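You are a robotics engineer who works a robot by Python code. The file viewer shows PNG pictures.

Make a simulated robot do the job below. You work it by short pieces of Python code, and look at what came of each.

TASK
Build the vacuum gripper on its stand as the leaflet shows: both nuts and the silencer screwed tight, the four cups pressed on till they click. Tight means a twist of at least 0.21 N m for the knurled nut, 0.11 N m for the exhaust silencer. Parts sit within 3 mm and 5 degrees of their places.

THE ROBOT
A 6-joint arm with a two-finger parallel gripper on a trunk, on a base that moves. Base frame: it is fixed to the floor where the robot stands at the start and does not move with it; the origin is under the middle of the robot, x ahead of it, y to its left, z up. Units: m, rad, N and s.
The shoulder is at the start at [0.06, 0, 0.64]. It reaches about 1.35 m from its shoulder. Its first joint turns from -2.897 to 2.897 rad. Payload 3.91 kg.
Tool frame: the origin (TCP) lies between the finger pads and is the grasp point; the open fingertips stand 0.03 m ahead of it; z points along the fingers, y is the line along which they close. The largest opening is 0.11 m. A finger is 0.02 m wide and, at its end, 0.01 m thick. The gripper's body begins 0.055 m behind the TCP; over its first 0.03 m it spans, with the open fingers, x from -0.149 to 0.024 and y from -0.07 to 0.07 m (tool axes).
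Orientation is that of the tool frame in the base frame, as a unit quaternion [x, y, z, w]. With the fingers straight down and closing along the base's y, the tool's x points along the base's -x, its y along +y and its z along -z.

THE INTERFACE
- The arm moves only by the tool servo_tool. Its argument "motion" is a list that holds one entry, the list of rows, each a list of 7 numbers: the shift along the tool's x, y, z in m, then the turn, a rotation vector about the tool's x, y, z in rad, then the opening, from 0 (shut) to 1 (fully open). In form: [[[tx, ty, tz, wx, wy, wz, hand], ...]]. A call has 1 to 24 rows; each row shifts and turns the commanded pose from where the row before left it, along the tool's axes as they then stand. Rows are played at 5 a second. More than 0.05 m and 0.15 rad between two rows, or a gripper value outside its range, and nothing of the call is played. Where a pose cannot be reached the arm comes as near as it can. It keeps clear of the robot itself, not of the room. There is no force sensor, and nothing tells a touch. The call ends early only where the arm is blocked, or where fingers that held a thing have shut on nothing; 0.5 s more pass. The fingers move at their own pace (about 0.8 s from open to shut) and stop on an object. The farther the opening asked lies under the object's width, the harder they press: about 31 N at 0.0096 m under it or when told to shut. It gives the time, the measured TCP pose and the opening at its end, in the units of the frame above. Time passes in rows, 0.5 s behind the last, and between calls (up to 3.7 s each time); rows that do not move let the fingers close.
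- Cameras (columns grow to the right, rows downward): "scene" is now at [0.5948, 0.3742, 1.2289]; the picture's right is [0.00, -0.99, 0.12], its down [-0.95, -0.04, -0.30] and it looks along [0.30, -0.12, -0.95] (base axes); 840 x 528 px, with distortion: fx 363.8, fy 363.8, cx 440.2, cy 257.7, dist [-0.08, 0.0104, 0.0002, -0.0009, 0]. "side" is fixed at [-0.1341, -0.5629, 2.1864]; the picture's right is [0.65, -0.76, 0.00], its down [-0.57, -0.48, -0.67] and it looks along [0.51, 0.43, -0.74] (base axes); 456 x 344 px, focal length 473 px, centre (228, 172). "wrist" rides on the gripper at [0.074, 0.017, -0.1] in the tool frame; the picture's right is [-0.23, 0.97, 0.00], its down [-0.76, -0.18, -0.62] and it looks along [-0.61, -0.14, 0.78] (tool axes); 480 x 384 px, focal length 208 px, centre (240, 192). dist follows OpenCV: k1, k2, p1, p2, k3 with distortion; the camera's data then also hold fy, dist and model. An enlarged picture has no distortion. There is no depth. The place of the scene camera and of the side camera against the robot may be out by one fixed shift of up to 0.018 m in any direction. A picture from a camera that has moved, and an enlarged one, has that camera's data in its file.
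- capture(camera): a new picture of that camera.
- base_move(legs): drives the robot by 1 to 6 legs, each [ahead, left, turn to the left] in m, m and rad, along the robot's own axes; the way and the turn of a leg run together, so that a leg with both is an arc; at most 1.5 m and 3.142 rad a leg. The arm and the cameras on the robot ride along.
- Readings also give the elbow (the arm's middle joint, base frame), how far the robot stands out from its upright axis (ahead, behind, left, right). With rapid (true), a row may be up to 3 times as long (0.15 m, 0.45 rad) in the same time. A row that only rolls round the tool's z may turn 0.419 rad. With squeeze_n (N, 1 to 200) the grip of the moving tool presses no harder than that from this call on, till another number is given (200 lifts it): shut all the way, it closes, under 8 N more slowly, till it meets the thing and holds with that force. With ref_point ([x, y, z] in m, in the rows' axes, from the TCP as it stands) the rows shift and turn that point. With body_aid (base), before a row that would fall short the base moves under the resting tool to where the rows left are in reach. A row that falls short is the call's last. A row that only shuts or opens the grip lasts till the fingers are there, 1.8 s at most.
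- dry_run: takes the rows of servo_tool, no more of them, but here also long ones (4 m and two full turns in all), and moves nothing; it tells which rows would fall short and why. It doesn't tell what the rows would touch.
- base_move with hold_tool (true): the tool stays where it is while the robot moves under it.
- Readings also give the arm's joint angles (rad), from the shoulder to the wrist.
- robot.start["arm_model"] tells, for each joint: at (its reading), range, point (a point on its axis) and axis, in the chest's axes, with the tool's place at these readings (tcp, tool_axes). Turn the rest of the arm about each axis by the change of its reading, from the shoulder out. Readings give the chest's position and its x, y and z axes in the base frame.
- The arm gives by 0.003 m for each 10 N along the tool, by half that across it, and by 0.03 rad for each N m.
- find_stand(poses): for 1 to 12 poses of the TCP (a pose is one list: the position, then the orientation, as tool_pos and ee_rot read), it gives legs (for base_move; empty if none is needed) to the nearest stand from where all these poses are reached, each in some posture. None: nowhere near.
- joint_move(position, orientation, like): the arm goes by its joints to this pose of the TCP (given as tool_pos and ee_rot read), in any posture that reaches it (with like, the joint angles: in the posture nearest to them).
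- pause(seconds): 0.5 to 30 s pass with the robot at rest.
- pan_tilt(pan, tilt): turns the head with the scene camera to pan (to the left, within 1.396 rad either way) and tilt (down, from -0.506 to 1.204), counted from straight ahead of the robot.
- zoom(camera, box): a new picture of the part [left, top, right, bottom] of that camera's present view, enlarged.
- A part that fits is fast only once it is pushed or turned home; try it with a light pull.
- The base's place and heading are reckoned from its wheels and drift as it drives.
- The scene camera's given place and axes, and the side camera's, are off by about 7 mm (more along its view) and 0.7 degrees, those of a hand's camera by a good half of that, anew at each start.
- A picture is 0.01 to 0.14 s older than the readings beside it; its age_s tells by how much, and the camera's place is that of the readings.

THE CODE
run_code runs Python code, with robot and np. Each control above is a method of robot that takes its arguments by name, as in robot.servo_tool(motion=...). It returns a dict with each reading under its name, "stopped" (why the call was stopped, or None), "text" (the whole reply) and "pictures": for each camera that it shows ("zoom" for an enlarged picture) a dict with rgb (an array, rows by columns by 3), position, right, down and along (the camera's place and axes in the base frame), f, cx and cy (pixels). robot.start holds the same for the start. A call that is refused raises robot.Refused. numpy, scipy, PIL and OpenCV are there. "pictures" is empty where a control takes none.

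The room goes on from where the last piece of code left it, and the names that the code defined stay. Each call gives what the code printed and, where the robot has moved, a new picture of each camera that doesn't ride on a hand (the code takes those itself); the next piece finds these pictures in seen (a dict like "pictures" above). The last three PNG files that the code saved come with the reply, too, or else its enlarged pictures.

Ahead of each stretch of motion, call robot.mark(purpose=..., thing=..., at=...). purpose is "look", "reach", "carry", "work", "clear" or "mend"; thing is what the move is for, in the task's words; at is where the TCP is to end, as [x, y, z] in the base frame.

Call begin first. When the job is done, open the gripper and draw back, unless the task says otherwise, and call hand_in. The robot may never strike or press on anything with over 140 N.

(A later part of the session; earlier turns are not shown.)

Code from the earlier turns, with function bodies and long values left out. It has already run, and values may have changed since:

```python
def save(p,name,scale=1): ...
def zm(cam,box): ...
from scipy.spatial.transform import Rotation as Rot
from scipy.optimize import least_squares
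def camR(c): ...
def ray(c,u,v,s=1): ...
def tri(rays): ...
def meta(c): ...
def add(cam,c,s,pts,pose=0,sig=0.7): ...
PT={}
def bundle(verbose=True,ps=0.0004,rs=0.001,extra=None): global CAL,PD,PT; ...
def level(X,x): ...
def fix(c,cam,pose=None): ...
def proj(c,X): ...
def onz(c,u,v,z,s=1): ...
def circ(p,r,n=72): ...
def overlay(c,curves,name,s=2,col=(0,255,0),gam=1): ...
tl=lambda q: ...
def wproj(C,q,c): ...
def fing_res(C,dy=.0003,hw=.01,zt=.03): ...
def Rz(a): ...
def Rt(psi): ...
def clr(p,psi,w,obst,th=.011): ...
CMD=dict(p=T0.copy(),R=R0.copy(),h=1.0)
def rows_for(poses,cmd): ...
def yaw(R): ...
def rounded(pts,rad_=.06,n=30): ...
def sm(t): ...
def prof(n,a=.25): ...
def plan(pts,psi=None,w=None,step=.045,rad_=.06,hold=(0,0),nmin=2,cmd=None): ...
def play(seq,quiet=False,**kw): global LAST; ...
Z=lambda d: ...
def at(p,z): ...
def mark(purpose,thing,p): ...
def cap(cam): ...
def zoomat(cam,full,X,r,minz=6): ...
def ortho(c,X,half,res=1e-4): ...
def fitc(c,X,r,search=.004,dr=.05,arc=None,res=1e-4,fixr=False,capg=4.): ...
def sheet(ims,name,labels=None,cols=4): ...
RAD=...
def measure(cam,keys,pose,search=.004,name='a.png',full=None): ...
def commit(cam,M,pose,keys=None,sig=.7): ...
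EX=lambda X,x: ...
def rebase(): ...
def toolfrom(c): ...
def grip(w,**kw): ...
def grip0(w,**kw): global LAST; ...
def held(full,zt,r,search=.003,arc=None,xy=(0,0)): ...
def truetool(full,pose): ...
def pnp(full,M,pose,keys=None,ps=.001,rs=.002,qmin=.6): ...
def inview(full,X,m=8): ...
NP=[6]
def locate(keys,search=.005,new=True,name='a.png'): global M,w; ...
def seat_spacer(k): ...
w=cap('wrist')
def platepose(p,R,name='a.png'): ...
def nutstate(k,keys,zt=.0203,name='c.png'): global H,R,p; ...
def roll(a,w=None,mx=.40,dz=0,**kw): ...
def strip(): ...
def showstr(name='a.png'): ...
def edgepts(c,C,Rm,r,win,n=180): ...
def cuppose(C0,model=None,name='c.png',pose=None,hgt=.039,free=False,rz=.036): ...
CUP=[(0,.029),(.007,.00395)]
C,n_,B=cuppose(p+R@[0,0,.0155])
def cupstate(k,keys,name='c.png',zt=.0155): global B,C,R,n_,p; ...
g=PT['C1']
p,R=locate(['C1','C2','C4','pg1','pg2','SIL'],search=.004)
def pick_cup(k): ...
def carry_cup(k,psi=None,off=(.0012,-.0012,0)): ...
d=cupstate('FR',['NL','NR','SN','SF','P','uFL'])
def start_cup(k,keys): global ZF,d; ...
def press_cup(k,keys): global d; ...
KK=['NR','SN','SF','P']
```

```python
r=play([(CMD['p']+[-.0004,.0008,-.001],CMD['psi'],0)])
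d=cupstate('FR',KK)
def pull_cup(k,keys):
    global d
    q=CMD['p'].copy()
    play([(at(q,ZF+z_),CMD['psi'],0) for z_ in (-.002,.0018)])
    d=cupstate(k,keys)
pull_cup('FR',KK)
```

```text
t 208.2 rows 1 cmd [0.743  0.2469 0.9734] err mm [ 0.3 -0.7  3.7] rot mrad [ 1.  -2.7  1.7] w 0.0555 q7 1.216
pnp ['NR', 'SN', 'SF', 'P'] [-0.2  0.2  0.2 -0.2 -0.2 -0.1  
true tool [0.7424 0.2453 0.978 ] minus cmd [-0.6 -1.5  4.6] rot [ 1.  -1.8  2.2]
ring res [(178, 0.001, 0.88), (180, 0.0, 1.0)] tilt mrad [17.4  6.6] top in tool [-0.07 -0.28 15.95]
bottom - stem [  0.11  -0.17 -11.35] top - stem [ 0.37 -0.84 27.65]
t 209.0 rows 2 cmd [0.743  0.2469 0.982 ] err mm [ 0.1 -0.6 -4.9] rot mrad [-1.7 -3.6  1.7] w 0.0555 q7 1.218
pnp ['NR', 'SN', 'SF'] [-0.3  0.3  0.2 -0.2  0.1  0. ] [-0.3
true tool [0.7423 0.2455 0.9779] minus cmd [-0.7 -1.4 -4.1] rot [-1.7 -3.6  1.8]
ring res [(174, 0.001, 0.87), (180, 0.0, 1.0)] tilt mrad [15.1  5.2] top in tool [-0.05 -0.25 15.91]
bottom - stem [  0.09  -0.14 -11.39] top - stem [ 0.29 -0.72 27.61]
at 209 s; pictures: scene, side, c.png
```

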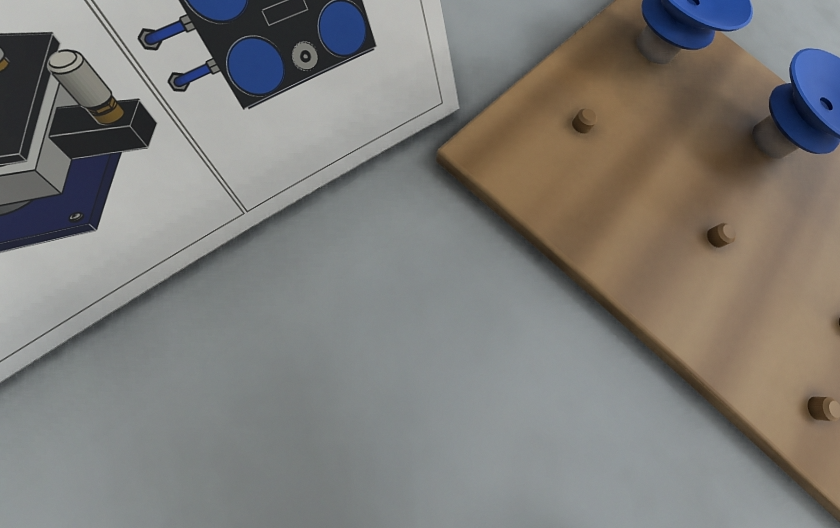

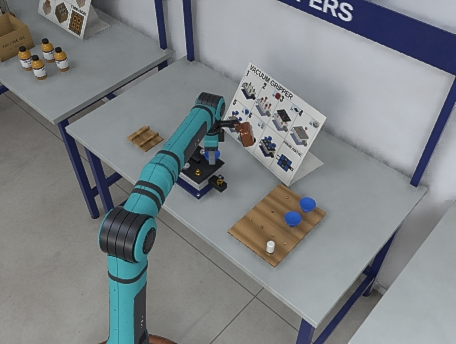

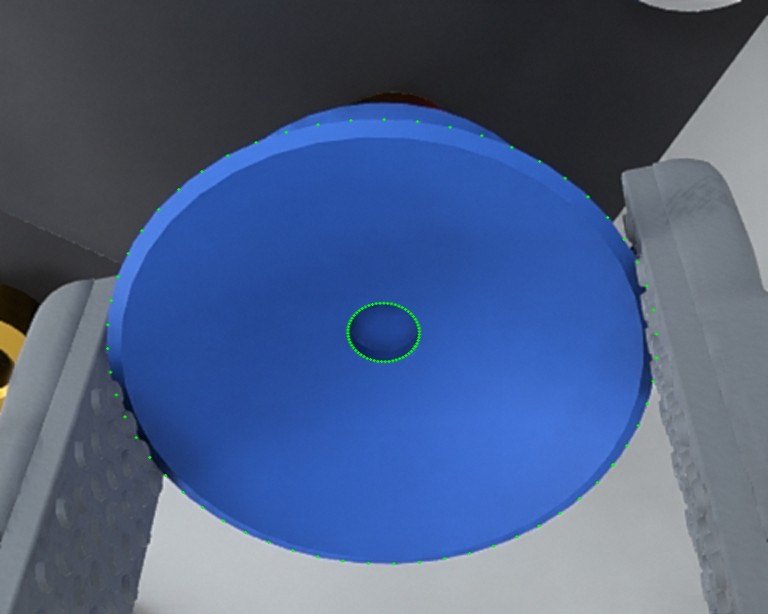

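```python
print([(a,round(1000*clr(PT['NL'],np.radians(a),.068,[(PT['FL'],.029)],th=.017))) for a in range(-60,61,10)])
mark('clear','suction cup',at(CMD['p'],1.03))
grip0(.068)
d=cupstate('FR',KK,zt=.017,name=None);PT['uFR']=C-n_*.007;RAD['uFR']=.00395
g=PT['C2']
mark('reach','suction cup',at(g,.884))
r=play(plan([at(CMD['p'],1.055),at(g,1.04),at(g,.925)],psi=np.radians(-45),rad_=[.045,.08],hold=(.035,.02)))
p,R=locate(['C2','C4','pg1','pg2','SIL'],search=.004);save(w,'b.png',2)
```

```text
[(-60, 3), (-50, 11), (-40, 19), (-30, 26), (-20, 32), (-10, 39), (0, 42), (10, 36), (20, 30), (30, 23), (40, 16), (50, 7), (60, -1)]
grip 0.0674 None t 209.9
pnp ['NR', 'SN', 'SF'] [-0.3  0.6  0.2 -0.1  0.1 -0.3] [ 0.5
true tool [0.7415 0.2455 0.9799] minus cmd [-1.5 -1.4 -2.2] rot [4.2 0.6 1.9]
ring res [(180, 0.002, 0.98), (180, -0.0, 1.0)] tilt mrad [14.5  1.5] top in tool [-0.58  0.24 17.83]
bottom - stem [  0.1   -0.15 -11.36] top - stem [ 0.16 -0.72 27.64]
t 213.9 rows 15 cmd [ 0.8412 -0.1117  0.925 ] err mm [ 0.4 -1.8 -3.2] rot mrad [ 3.4  2.9 -5. ] w 0.0674 q7 0.642
C2 d mm [-1.12 -0.62] r 3.96 q 1.0
C4 d mm [-1.41 -0.62] r 3.97 q 1.0
pnp ['C2', 'C4'] [ 0.  -0.   0.1  0. ] [ 1.2  0.4 -0.5  0.1 -0.4 -0. ]
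true tool [ 0.8415 -0.1141  0.9229] minus cmd [ 0.3 -2.4 -2.1] rot [ 4.1  4.  -4. ]
at 214 s; pictures: scene, side, a.png, b.png
```

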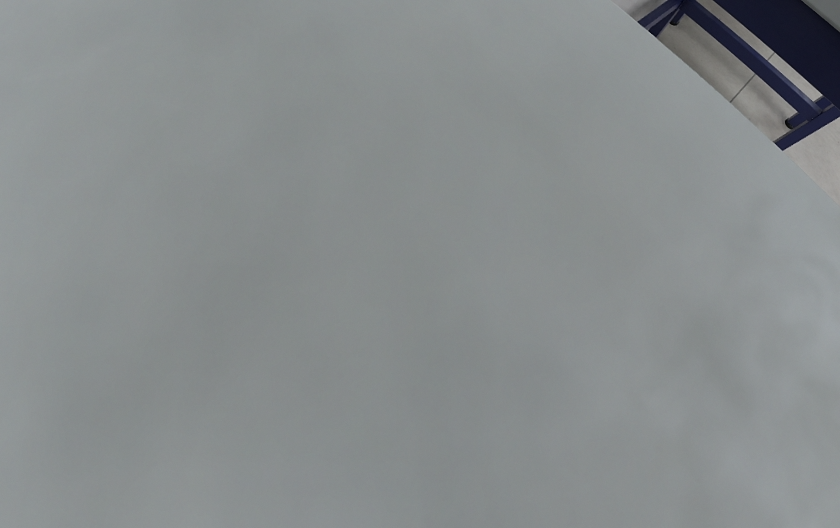

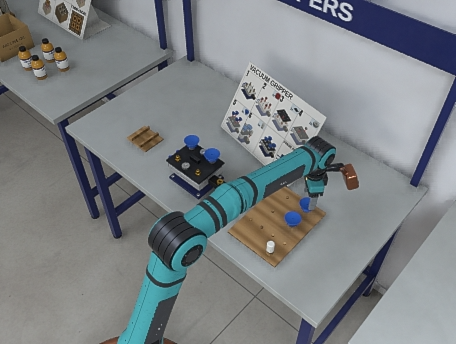

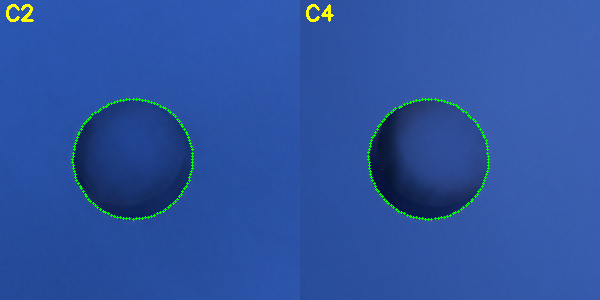

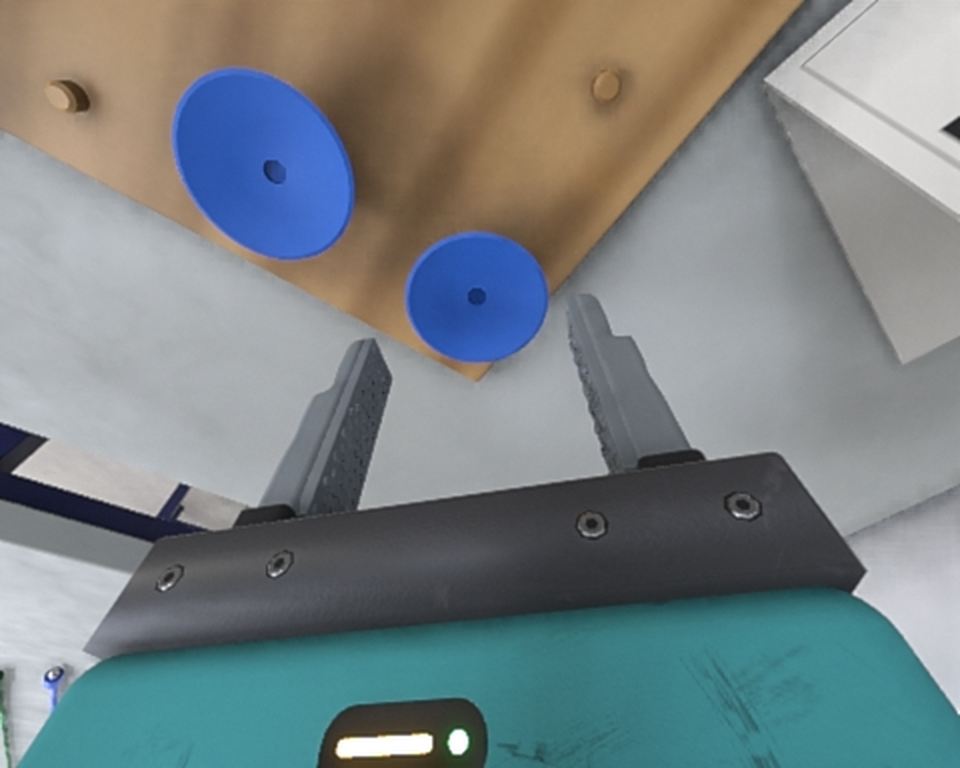

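```python
pick_cup('C2')
r=carry_cup('NL',np.radians(-5))
KK=['NR','SN','SF','P','uFL','uFR','SIL','pg1']
d=cupstate('NL',KK);save(w,'b.png',2)
z=zoomat('wrist',w,PT['NL']-Z(.012),.02)
overlay(fix(z,'wrist',NP[0]),[circ(PT['NL']-Z(d_),r_) for d_,r_ in ((.01225,.009),(.011,.00777))],'a.png',1.5);
```

```text
t 215.1 rows 4 cmd [ 0.8412 -0.1099  0.8859] err mm [-1.7  0.6 -3. ] rot mrad [ 3.4  2.9 -5. ] w 0.0674 q7 0.648
grip 0.0562 None t 216.7
t 222.2 rows 21 cmd [0.6734 0.3515 0.999 ] err mm [-0.4 -0.3 -1.1] rot mrad [ 2.  -0.1 -4.8] w 0.0562 q7 0.614
pnp ['NR', 'SN', 'SF', 'P', 'uFL', 'pg1'] [-0.3  0.1  0.5 -0
true tool [0.6724 0.3507 0.9979] minus cmd [-1.  -0.8 -1.1] rot [ 1.3 -2.3 -4.4]
ring res [(172, -0.0, 0.84), (180, -0.001, 1.0)] tilt mrad [-0.2 -6.2] top in tool [-1.72 -0.21 16.49]
bottom - stem [ 2.18 -2.39  7.98] top - stem [ 1.94 -2.38 46.98]
at 222 s; pictures: scene, side, c.png, b.png, a.png
```

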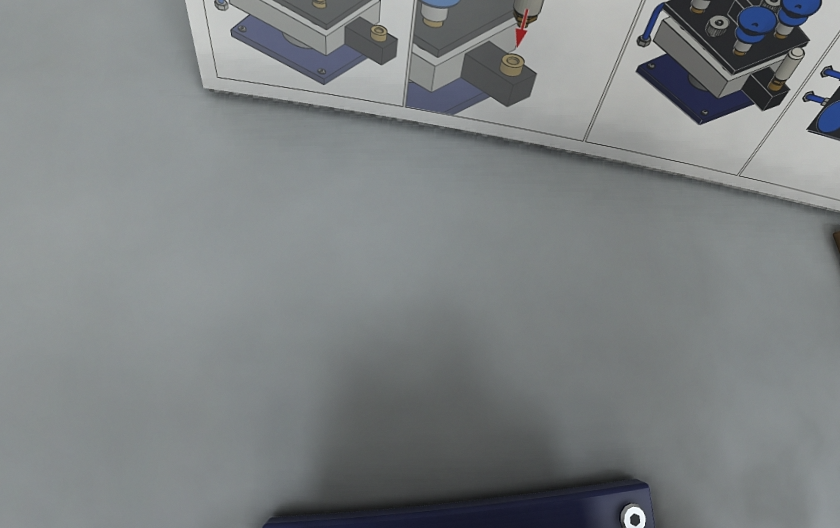

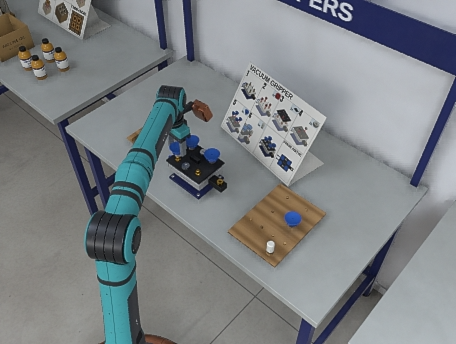

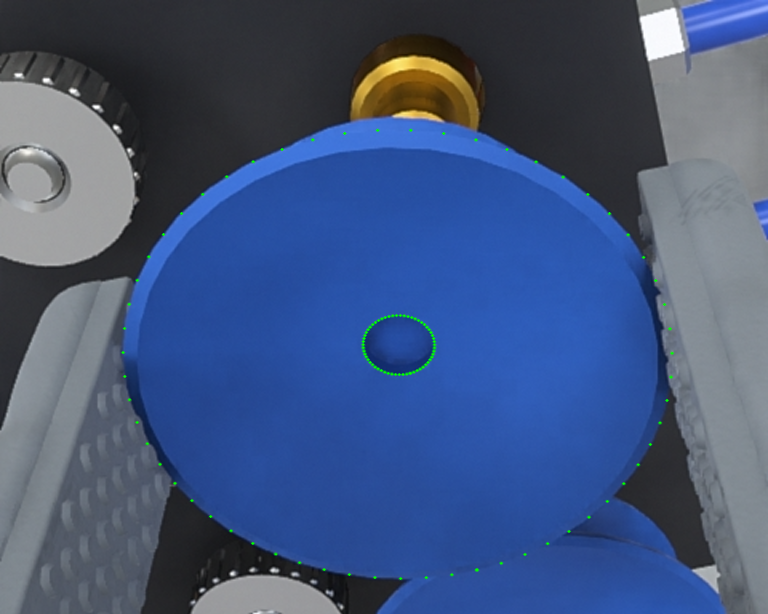

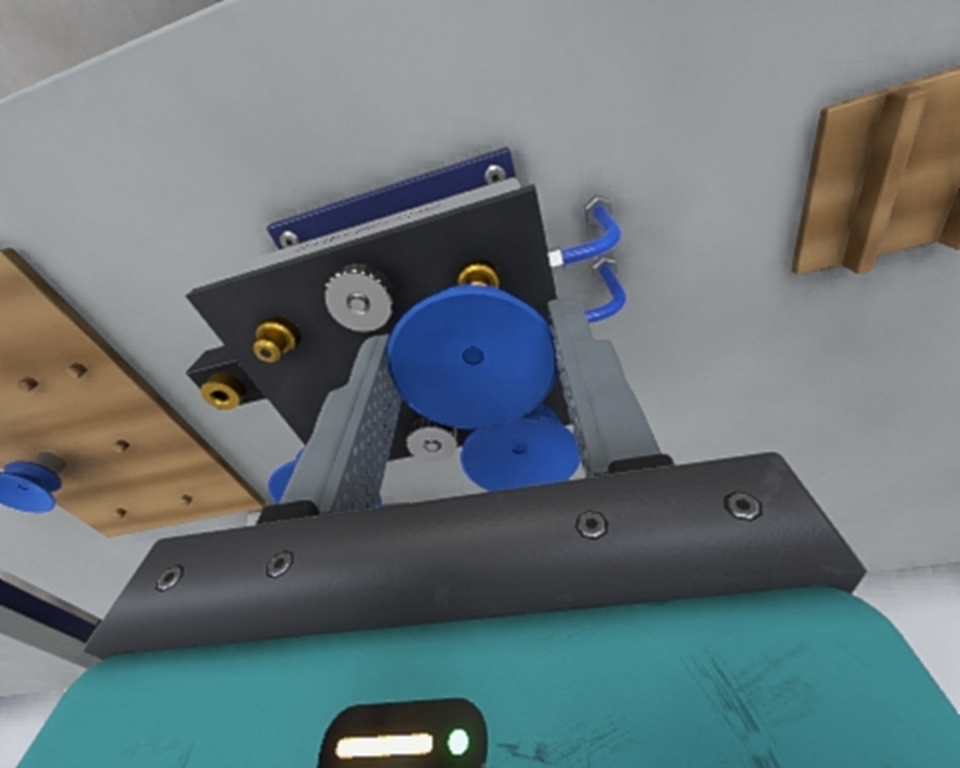

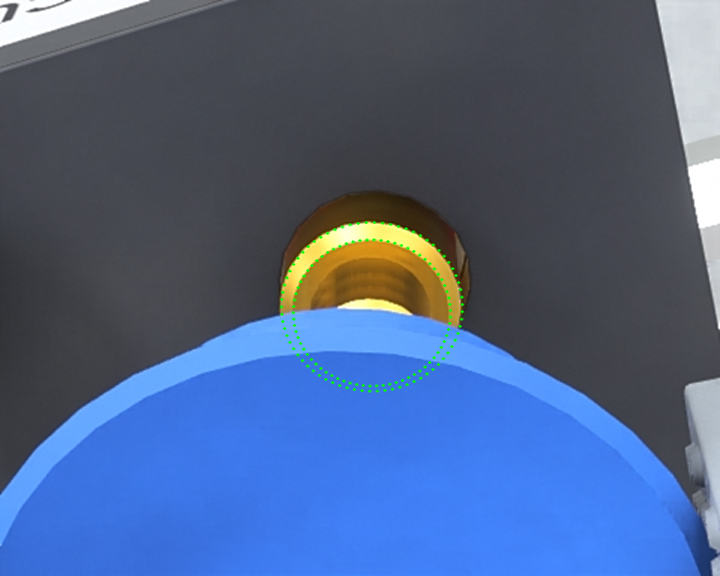

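```python
def start_cup(k,keys,gain=1.):
    global d,ZF
    d=PT[k]-(B+C)/2;dz=(PT[k]-B)[2];q=CMD['p']+[d[0]*gain,d[1]*gain,0]
    ZF=CMD['p'][2]+dz-.0116
    play([(q+Z(z_),CMD['psi'],0) for z_ in(-.003,dz,dz-.003)])
    d=cupstate(k,keys)
start_cup('NL',KK)
```

```text
t 223.2 rows 3 cmd [0.6713 0.3539 0.988 ] err mm [-0.1  0.8 -1.9] rot mrad [ 1.9 -2.1 -4.8] w 0.0562 q7 0.618
pnp ['NR', 'SN', 'SF', 'P', 'uFL', 'pg1'] [-0.3  0.3  0.5 -0
true tool [0.6705 0.3528 0.9865] minus cmd [-0.8 -1.1 -1.5] rot [ 1.  -4.1 -4.6]
ring res [(171, -0.0, 0.86), (180, 0.0, 1.0)] tilt mrad [ 0.5 -5.6] top in tool [-1.7  -0.21 16.49]
bottom - stem [ 0.29 -0.25 -3.37] top - stem [ 0.07 -0.27 35.63]
at 223 s; pictures: scene, side, c.png
```

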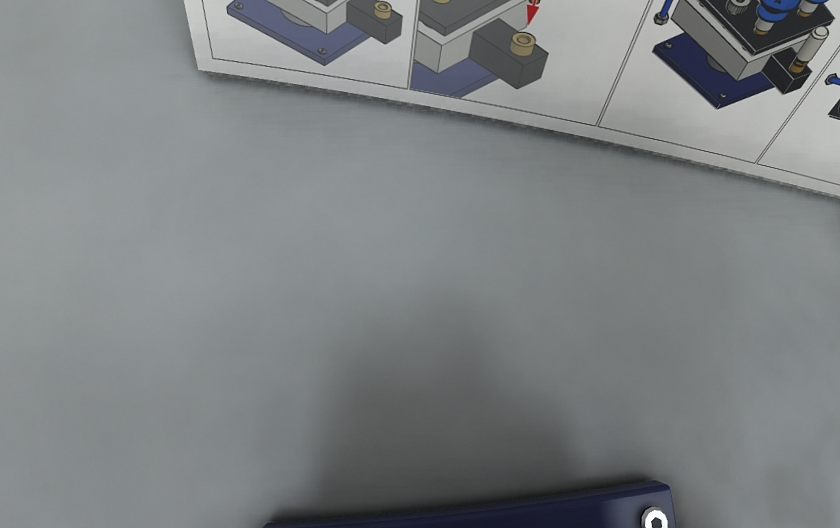

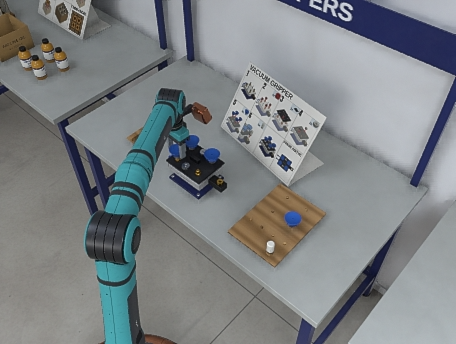

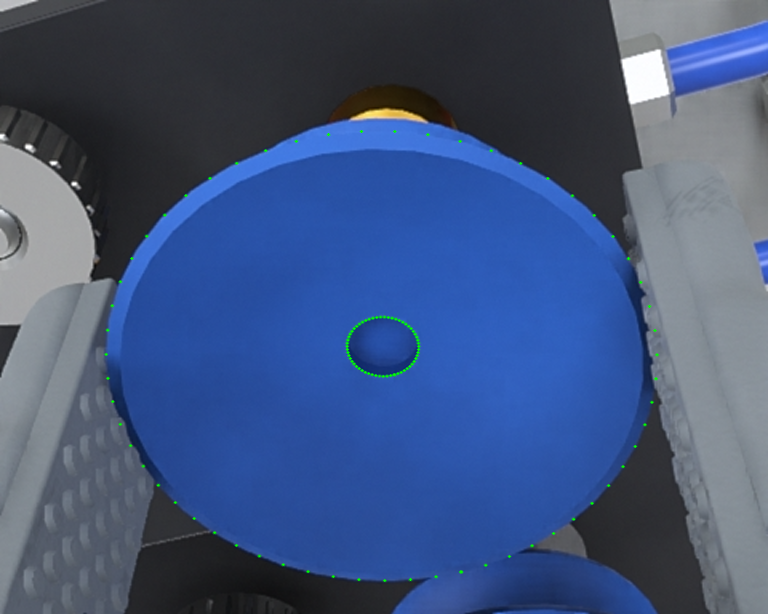

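```python
ZF+=.0004
press_cup('NL',KK);assert d[2]>.011
pull_cup('NL',KK)
```

```text
t 224.4 rows 5 cmd [0.6713 0.354  0.974 ] err mm [-0.3 -0.6  4.2] rot mrad [-0.2 -4.  -4.8] w 0.0558 q7 0.62
pnp ['NR', 'SN', 'SF', 'P', 'pg1'] [-0.2  0.2  0.1 -0.1  0.2
true tool [0.6705 0.3534 0.9786] minus cmd [-0.8 -0.7  4.6] rot [-2.2 -3.7 -5.3]
ring res [(169, 0.006, 0.69), (134, -0.12, 0.35)] tilt mrad [-7.3 26.6] top in tool [-3.98 -0.61 17.95]
bottom - stem [  1.25  -0.64 -12.76] top - stem [ 2.28 -0.35 26.23]
t 225.3 rows 2 cmd [0.6713 0.354  0.9816] err mm [-0.2 -0.7 -3.4] rot mrad [ 1.9 -2.1 -4.8] w 0.0558 q7 0.618
pnp ['NR', 'SN', 'SF', 'P', 'pg1'] [-0.3  0.1  0.1 -0.1  0.2
true tool [0.6705 0.3532 0.9786] minus cmd [-0.7 -0.8 -3. ] rot [-0.2 -1.9 -4.6]
ring res [(168, -0.0, 0.68), (141, -0.151, 0.26)] tilt mrad [-3.1 28.3] top in tool [-3.83 -0.62 17.81]
bottom - stem [  1.08  -0.56 -12.61] top - stem [ 2.18 -0.44 26.38]
at 225 s; pictures: scene, side, c.png
```

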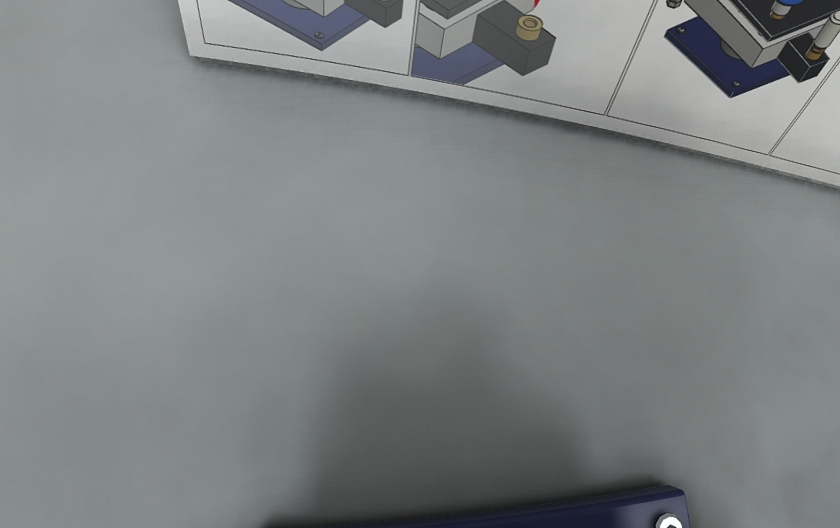

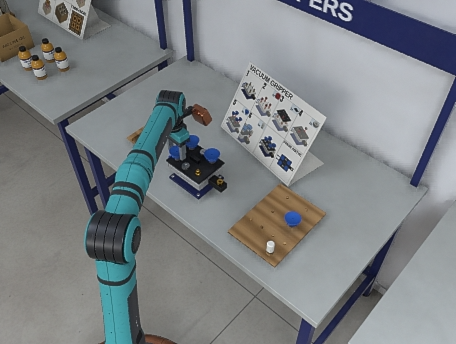

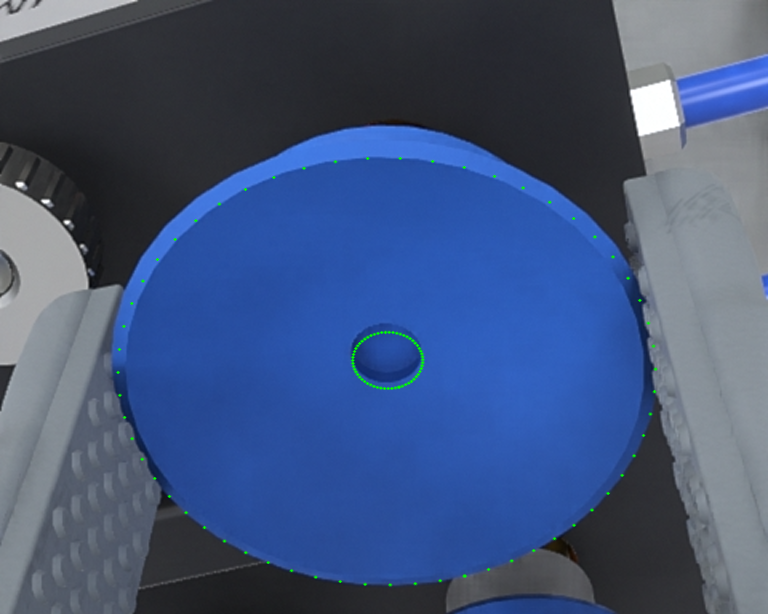

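```python
def cuppose(C0,model=None,name='c.png',hgt=.039,rz=.036):
    model=model or CUP;z=zoomat('wrist',w,C0,rz);c=fix(z,'wrist',NP[0]);o=c['position'];Rc=camR(c)
    inits=[]
    for dz0 in(-.0015,0,.0015):
        f=fitc(c,C0-Z(model[1][0]+dz0),model[1][1],.004,dr=.03);inits.append(f['X']+Z(model[1][0]))
    best=None
    for C0 in inits:
        x=np.zeros(5)
        def pose_(x): return C0+x[:3],Rot.from_rotvec([x[3],x[4],0]).as_matrix()
        for win in(.0007,.0005,.0004):
            C,Rm=pose_(x);E=[edgepts(c,C-Rm[:,2]*dz,Rm,r_,win) for dz,r_ in model]
            D=[np.c_[(e-[c['cx'],c['cy']])/c['f'],np.ones(len(e))]@Rc.T for e in E]
            def res(x,sep=False):
                C,Rm=pose_(x);n=Rm[:,2];out=[]
                for (dz,r_),d in zip(model,D):
                    cc=C-n*dz;X=o+d*(((cc-o)@n)/(d@n))[:,None];out.append((np.linalg.norm(X-cc,axis=1)-r_)*1e4)
                return out if sep else np.concatenate(out)
            x=least_squares(res,x,loss='cauchy',f_scale=.7,x_scale=[.001]*3+[.02]*2).x
        rr=res(x,True);sc_=sum((abs(a)<1).sum() for a in rr)
        if best is None or sc_>best[0]: best=(sc_,pose_(x),rr,x)
    _,(C,Rm),rr,x=best
    print('ring res',[(len(a),round(float((abs(a)<1.5).mean()),2)) for a in rr if len(a)],'tilt mrad',(x[3:]*1000).round(1),'top in tool',(R.T@(C-p)*1000).round(2))
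    if name:
        t=np.linspace(0,2*np.pi,60);U=np.stack([np.cos(t),np.sin(t),0*t],1)@Rm.T
        overlay(c,[C-Rm[:,2]*dz+r_*U for dz,r_ in model],name,1.6)
    return C,Rm[:,2],C-Rm[:,2]*hgt
d=cupstate('NL',KK,zt=.0165)
```

```text
pnp ['NR', 'SN', 'SF', 'P', 'pg1'] [-0.3  0.1  0.1 -0.1  0.2
true tool [0.6705 0.3532 0.9786] minus cmd [-0.7 -0.8 -3. ] rot [-0.2 -1.9 -4.6]
ring res [(177, 0.86), (180, 1.0)] tilt mrad [-1.1 -4.4] top in tool [-1.73 -0.36 16.52]
bottom - stem [  0.29  -0.03 -11.34] top - stem [ 0.11  0.02 27.66]
at 225 s; pictures: c.png
```

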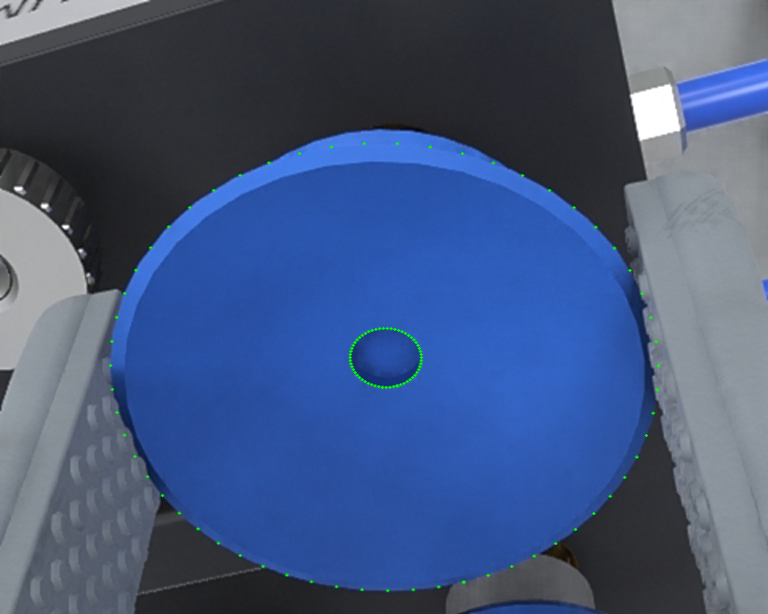

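```python
mark('clear','suction cup',at(CMD['p'],1.03))
grip0(.068)
d=cupstate('NL',KK,zt=.018,name=None);PT['uNL']=C-n_*.007;RAD['uNL']=.00395
g=PT['C4']+[.0005,.002,0]
mark('reach','suction cup',at(PT['C4'],.884))
r=play(plan([at(CMD['p'],1.055),at(g,1.04),at(g,.925)],psi=0.,rad_=[.045,.08],hold=(.035,.02)))
p,R=locate(['C4','pg1','pg2','SIL'],search=.004);save(w,'b.png',2)
```

```text
grip 0.0677 None t 225.8
pnp ['NR', 'SN', 'SF', 'P', 'pg1'] [-0.1  0.2 -0.  -0.   0.1
true tool [0.6704 0.3533 0.9803] minus cmd [-0.9 -0.7 -1.3] rot [-0.5 -2.2 -4.8]
ring res [(179, 0.95), (180, 1.0)] tilt mrad [-0.2 -3.1] top in tool [-1.77 -0.39 18.04]
bottom - stem [  0.1    0.07 -11.12] top - stem [-0.02  0.07 27.88]
t 230.4 rows 17 cmd [ 0.7565 -0.1062  0.925 ] err mm [-0.8  0.8 -0.1] rot mrad [ 6. -2. -4.] w 0.0677 q7 -0.148
C4 d mm [-0.52 -1.83] r 3.97 q 1.0
pg2 d mm [-0.82 -1.91] r 3.51 q 0.97
pnp ['C4', 'pg2'] [-0.1 -0.3  0.3  0.2] [ 0.7  1.7 -0.2  0.8 -0.2 -1.4]
true tool [ 0.7554 -0.1061  0.9247] minus cmd [-1.1  0.1 -0.3] rot [ 5.8 -1.7 -6.3]
at 230 s; pictures: scene, side, a.png, b.png
```

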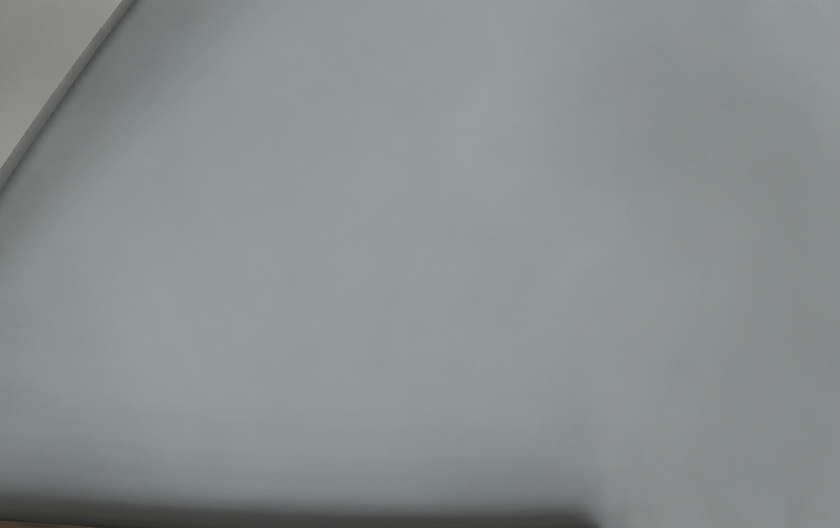

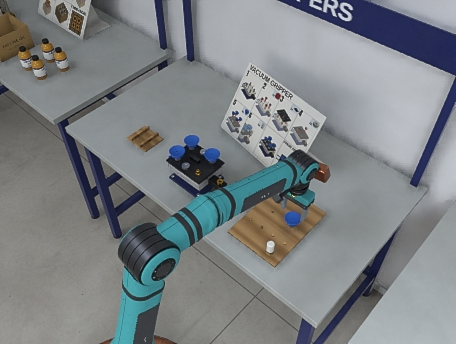

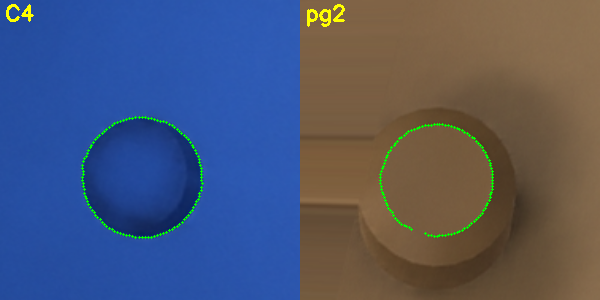

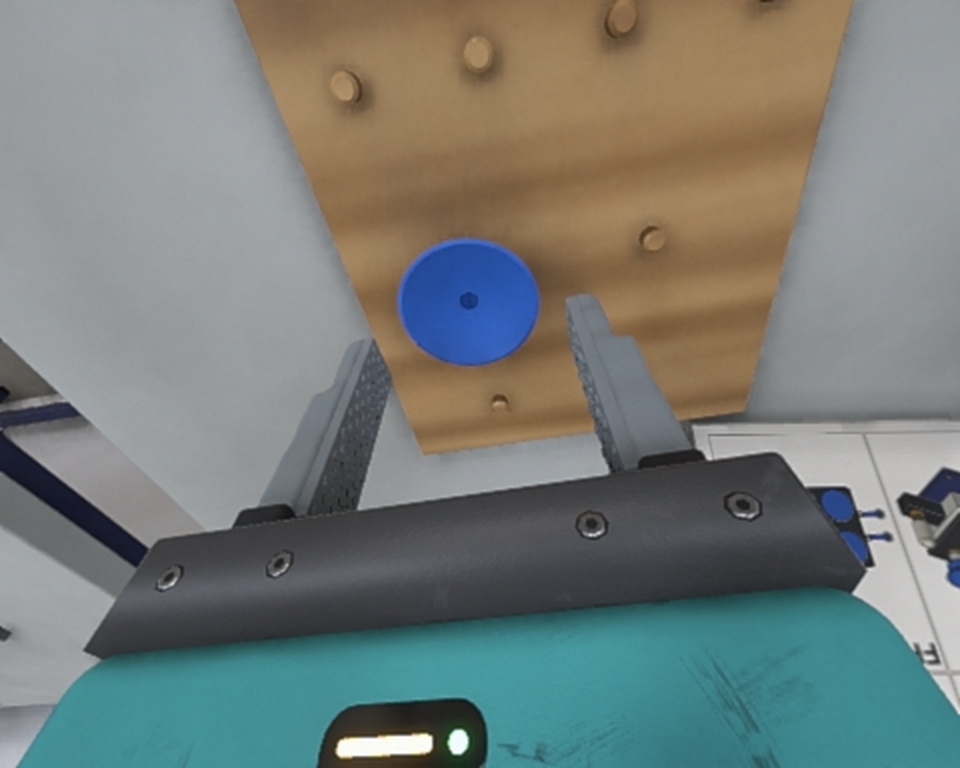

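```python
g=PT['C4']-(p-CMD['p'])*[.8,1,1]
r=play(plan([at(g,.905),at(g,g[2]+.007+.016)],step=.018,rad_=.015))
r=grip0(0,squeeze_n=31);assert .053<r['width']<.06
r=carry_cup('NR',np.radians(5),off=(.001,-.0005,0))
KK=['SN','SF','P','uNL','uFR','pg1']
d=cupstate('NR',KK,zt=.016);save(w,'b.png',2)
z=zoomat('wrist',w,PT['NR']-Z(.012),.02)
overlay(fix(z,'wrist',NP[0]),[circ(PT['NR']-Z(d_),r_) for d_,r_ in ((.01225,.009),(.011,.00777))],'a.png',1.5);
```

```text
t 231.7 rows 4 cmd [ 0.7569 -0.1083  0.8841] err mm [-1.9 -0.8 -2.5] rot mrad [ 6. -2. -4.] w 0.0677 q7 -0.154
grip 0.0561 None t 232.6
t 237.4 rows 18 cmd [0.669  0.2484 0.999 ] err mm [ 0.3  0.  -4.2] rot mrad [ 0.2 -4.  -1.2] w 0.0559 q7 0.302
pnp ['SN', 'uNL', 'uFR', 'pg1'] [ 0.4  0.3  0.4  0.4 -1.  -1
true tool [0.6684 0.2478 0.9963] minus cmd [-0.6 -0.6 -2.7] rot [ 1.  -2.4 -0.7]
ring res [(171, 0.86), (180, 1.0)] tilt mrad [16.1 -0.3] top in tool [-0.1  -0.11 14.57]
bottom - stem [ 0.55 -0.6   8.32] top - stem [ 0.54 -1.22 47.31]
at 237 s; pictures: scene, side, c.png, b.png, a.png
```

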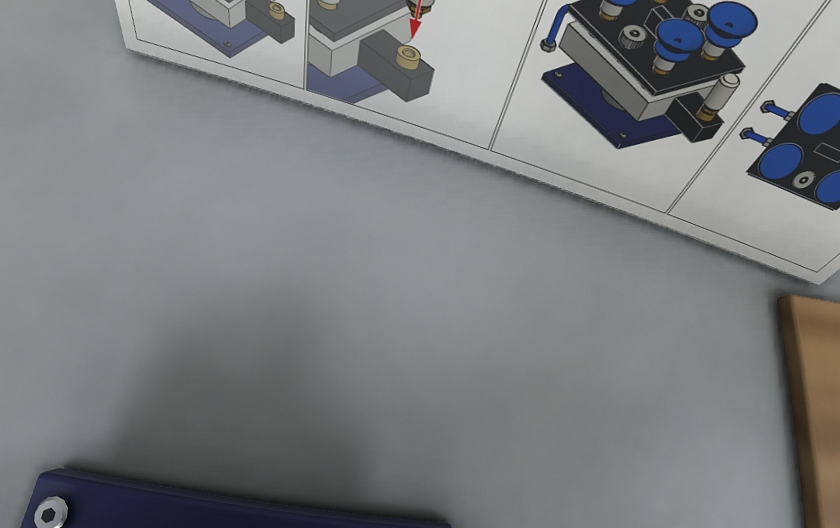

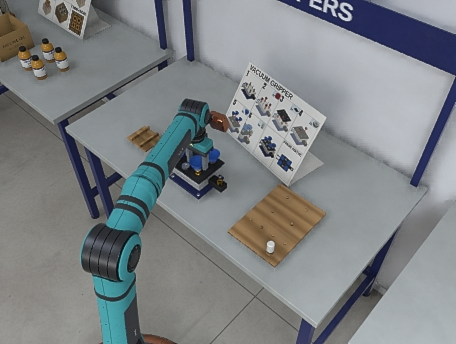

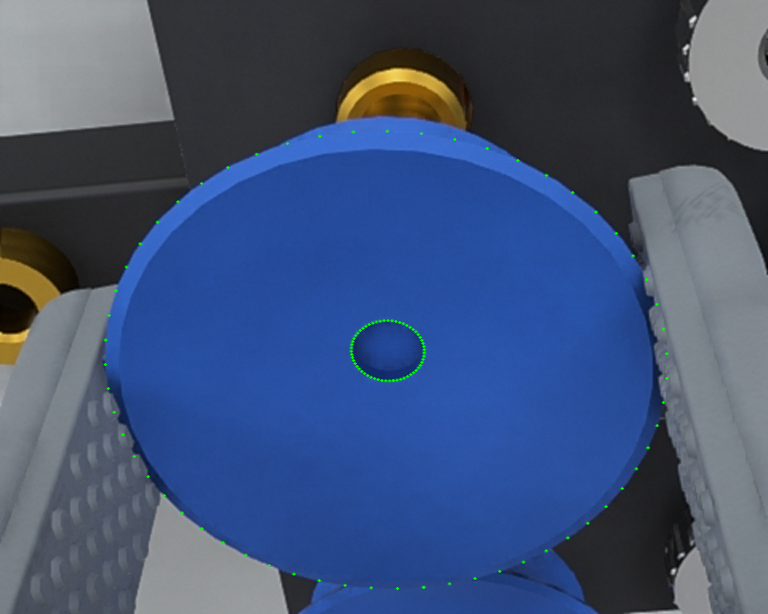

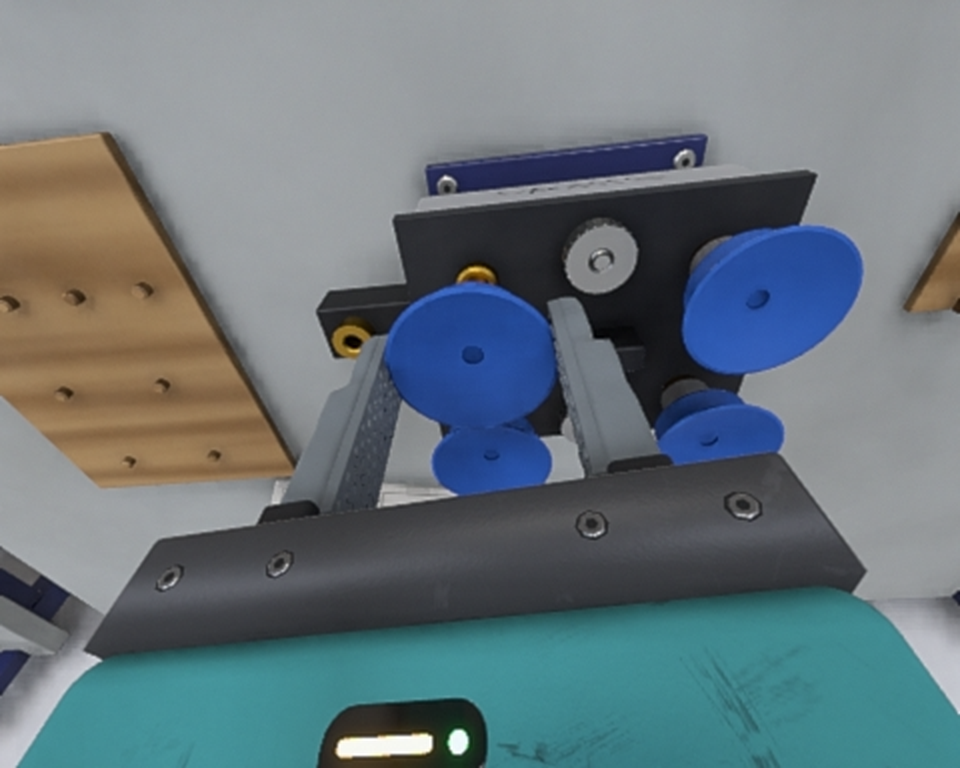

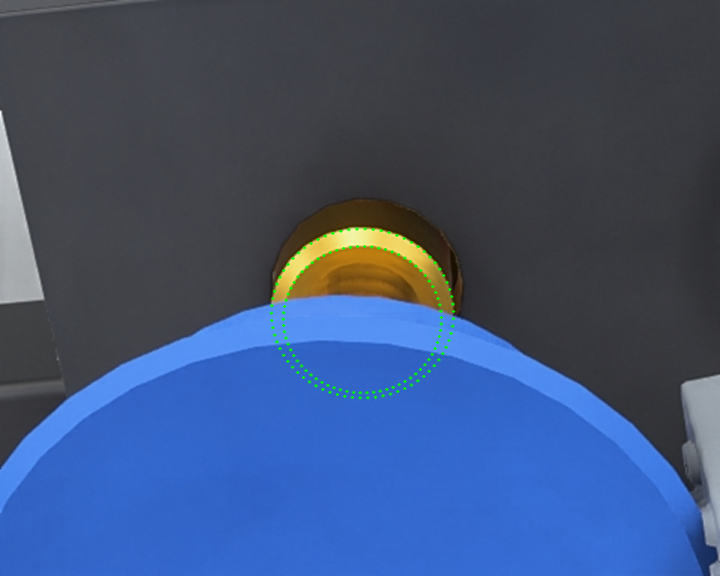

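```python
start_cup('NR',KK,gain=.8)
press_cup('NR',KK);assert d[2]>.0108
pull_cup('NR',KK)
```

```text
t 238.4 rows 3 cmd [0.6686 0.2491 0.9877] err mm [ 0.6 -1.1 -2.5] rot mrad [ 6.   0.3 -1.2] w 0.0559 q7 0.3
pnp ['SN', 'uNL', 'uFR', 'pg1'] [ 0.4  0.3  0.5  0.4 -1.1 -1
true tool [0.6677 0.2481 0.9862] minus cmd [-0.9 -1.  -1.5] rot [ 4.6 -2.6 -0.5]
ring res [(179, 0.84), (180, 1.0)] tilt mrad [20.6 -8. ] top in tool [-0.1  -0.09 14.58]
bottom - stem [ 0.11 -0.03 -1.8 ] top - stem [-0.2  -0.83 37.19]
Traceback (most recent call last):
  File "code86", line 3, in <module>
    press_cup('NR',KK);assert d[2]>.0108
    ~~~~~~~~~^^^^^^^^^
  File "code77", line 10, in press_cup
    e=PT[k]-C;assert np.hypot(*e[:2])<.0015 and d[2]>.002
                     ^^^^^^^^^^^^^^^^^^^^^^^^^^^^^^^^^^^^
AssertionError
at 238 s; pictures: scene, side, c.png
```

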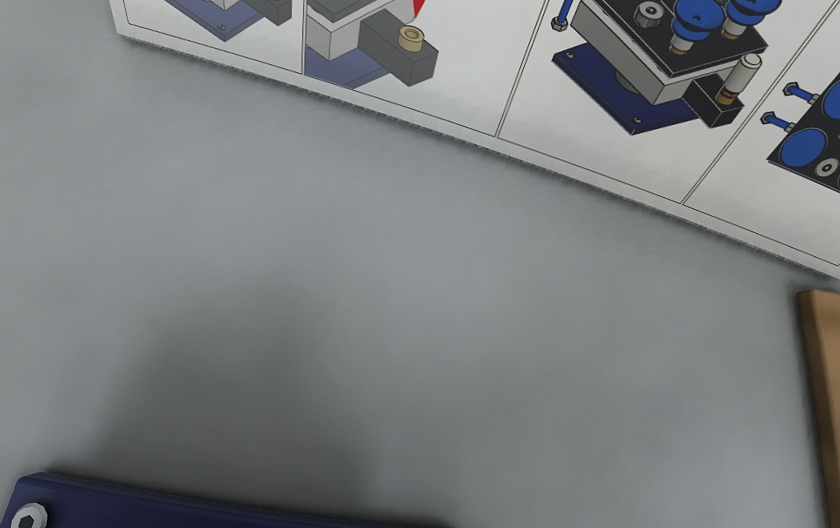

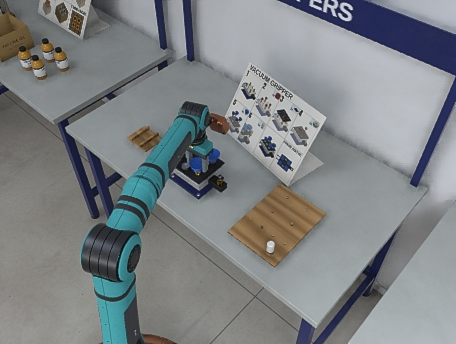

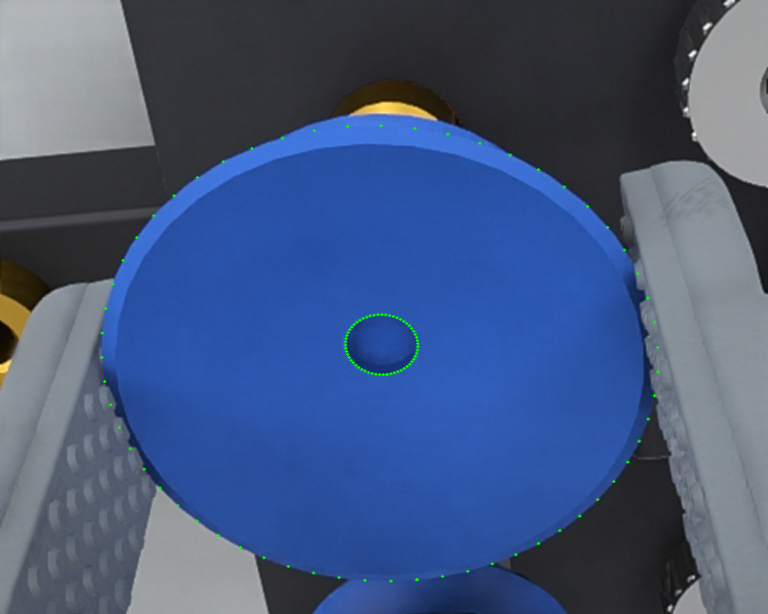

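```python
ZF=.9785
q=CMD['p']+[.0001,.0003,0];mark('work','suction cup',at(q,ZF))
play([(at(q,ZF+z_),CMD['psi'],0) for z_ in (.0065,.003,-.001,-.004,-.0058)],squeeze_n=200)
d=cupstate('NR',KK,zt=.0146)
```

```text
t 239.7 rows 5 cmd [0.6687 0.2494 0.9727] err mm [-1.  -0.8  3.1] rot mrad [ 6.   0.3 -1.2] w 0.0559 q7 0.302
pnp ['SN', 'uNL', 'pg1'] [ 0.1 -0.1 -0.1  0.1 -0.  -0.2] [-0
true tool [0.6676 0.2483 0.9769] minus cmd [-1.1 -1.1  4.2] rot [ 3.7 -5.3 -0.5]
ring res [(176, 0.86), (180, 1.0)] tilt mrad [ 19.3 -12.2] top in tool [-0.11 -0.08 14.59]
bottom - stem [  0.25   0.14 -11.15] top - stem [-0.22 -0.61 27.84]
at 240 s; pictures: scene, side, c.png
```

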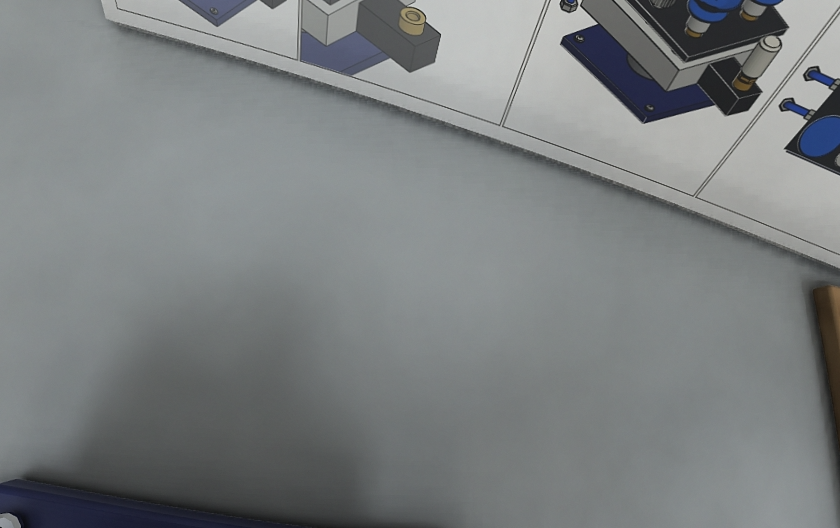

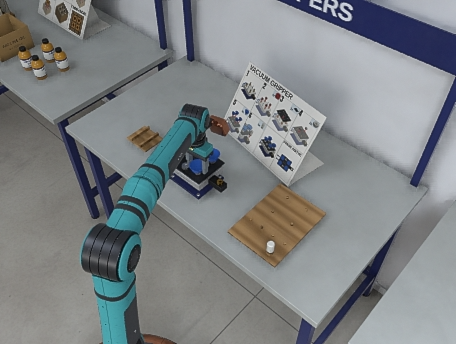

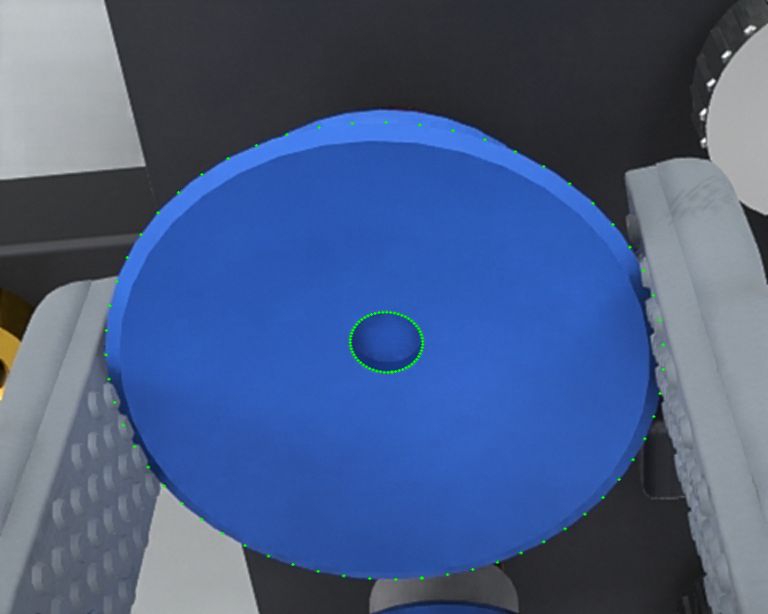

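```python
pull_cup('NR',KK);assert d[2]>.0108
mark('clear','suction cup',at(CMD['p'],1.03))
grip0(.068)
d=cupstate('NR',KK,zt=.0165,name=None);PT['uNR']=C-n_*.007;RAD['uNR']=.00395
g=PT['SIL']+[.0005,.001,0]
mark('reach','exhaust silencer',at(PT['SIL'],.897))
seq=plan([at(CMD['p'],1.055),at(g,1.04),at(g,.935)],psi=2.65,w=.036,rad_=[.045,.08],hold=(.035,.02))
print(robot.dry_run(motion=[rows_for([(p_,Rt(a),h) for p_,a,h in seq[:24]],CMD)])['text'])
r=play(seq)
p,R=locate(['pg1','pg2','SIL'],search=.004);save(w,'b.png',2)
```

```text
t 240.4 rows 2 cmd [0.6687 0.2494 0.9803] err mm [-0.8 -0.7 -4.5] rot mrad [2.  0.1 0.8] w 0.0559 q7 0.302
pnp ['SN', 'uNL', 'pg1'] [-0.1 -0.1  0.  -0.   0.2  0.2] [ 0
true tool [0.668  0.2485 0.9768] minus cmd [-0.7 -1.  -3.5] rot [1.3 2.2 0.4]
ring res [(178, 0.83), (180, 1.0)] tilt mrad [17. -5.] top in tool [-0.12 -0.09 14.6 ]
bottom - stem [  0.28   0.16 -11.17] top - stem [ 0.08 -0.51 27.83]
grip 0.0678 None t 240.9
pnp ['SN', 'SF', 'uNL', 'pg1'] [ 0.3 -0.   0.1 -0.1 -0.2  0.
true tool [0.667  0.248  0.9786] minus cmd [-1.7 -1.4 -1.7] rot [0.6 2.  0.2]
ring res [(177, 0.94), (180, 1.0)] tilt mrad [16.7 -5.1] top in tool [-1.01  0.21 16.2 ]
bottom - stem [  0.14   0.08 -11.03] top - stem [-0.06 -0.57 27.96]
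every row is in reach
t 246.9 rows 24 cmd [ 0.6159 -0.1163  0.935 ] err mm [-1.9 -0.6 -2.1] rot mrad [ 2.9 -4.9 -3.2] w 0.0366 q7 -2.857
pg1 d mm [-0.91 -0.43] r 3.5 q 0.82
pg2 d mm [-0.89 -0.28] r 3.49 q 0.78
SIL d mm [-0.85 -0.31] r 9.46 q 0.96
pnp ['pg1', 'pg2', 'SIL'] [-0.2  0.2  0.2 -0.2 -0.1 -0. ] [ 0.8  0.3  0.1  0.2 -0.2 -0.2]
true tool [ 0.6146 -0.1175  0.9335] minus cmd [-1.3 -1.2 -1.5] rot [ 3.9 -3.1 -2.7]
at 247 s; pictures: scene, side, c.png, a.png, b.png
```

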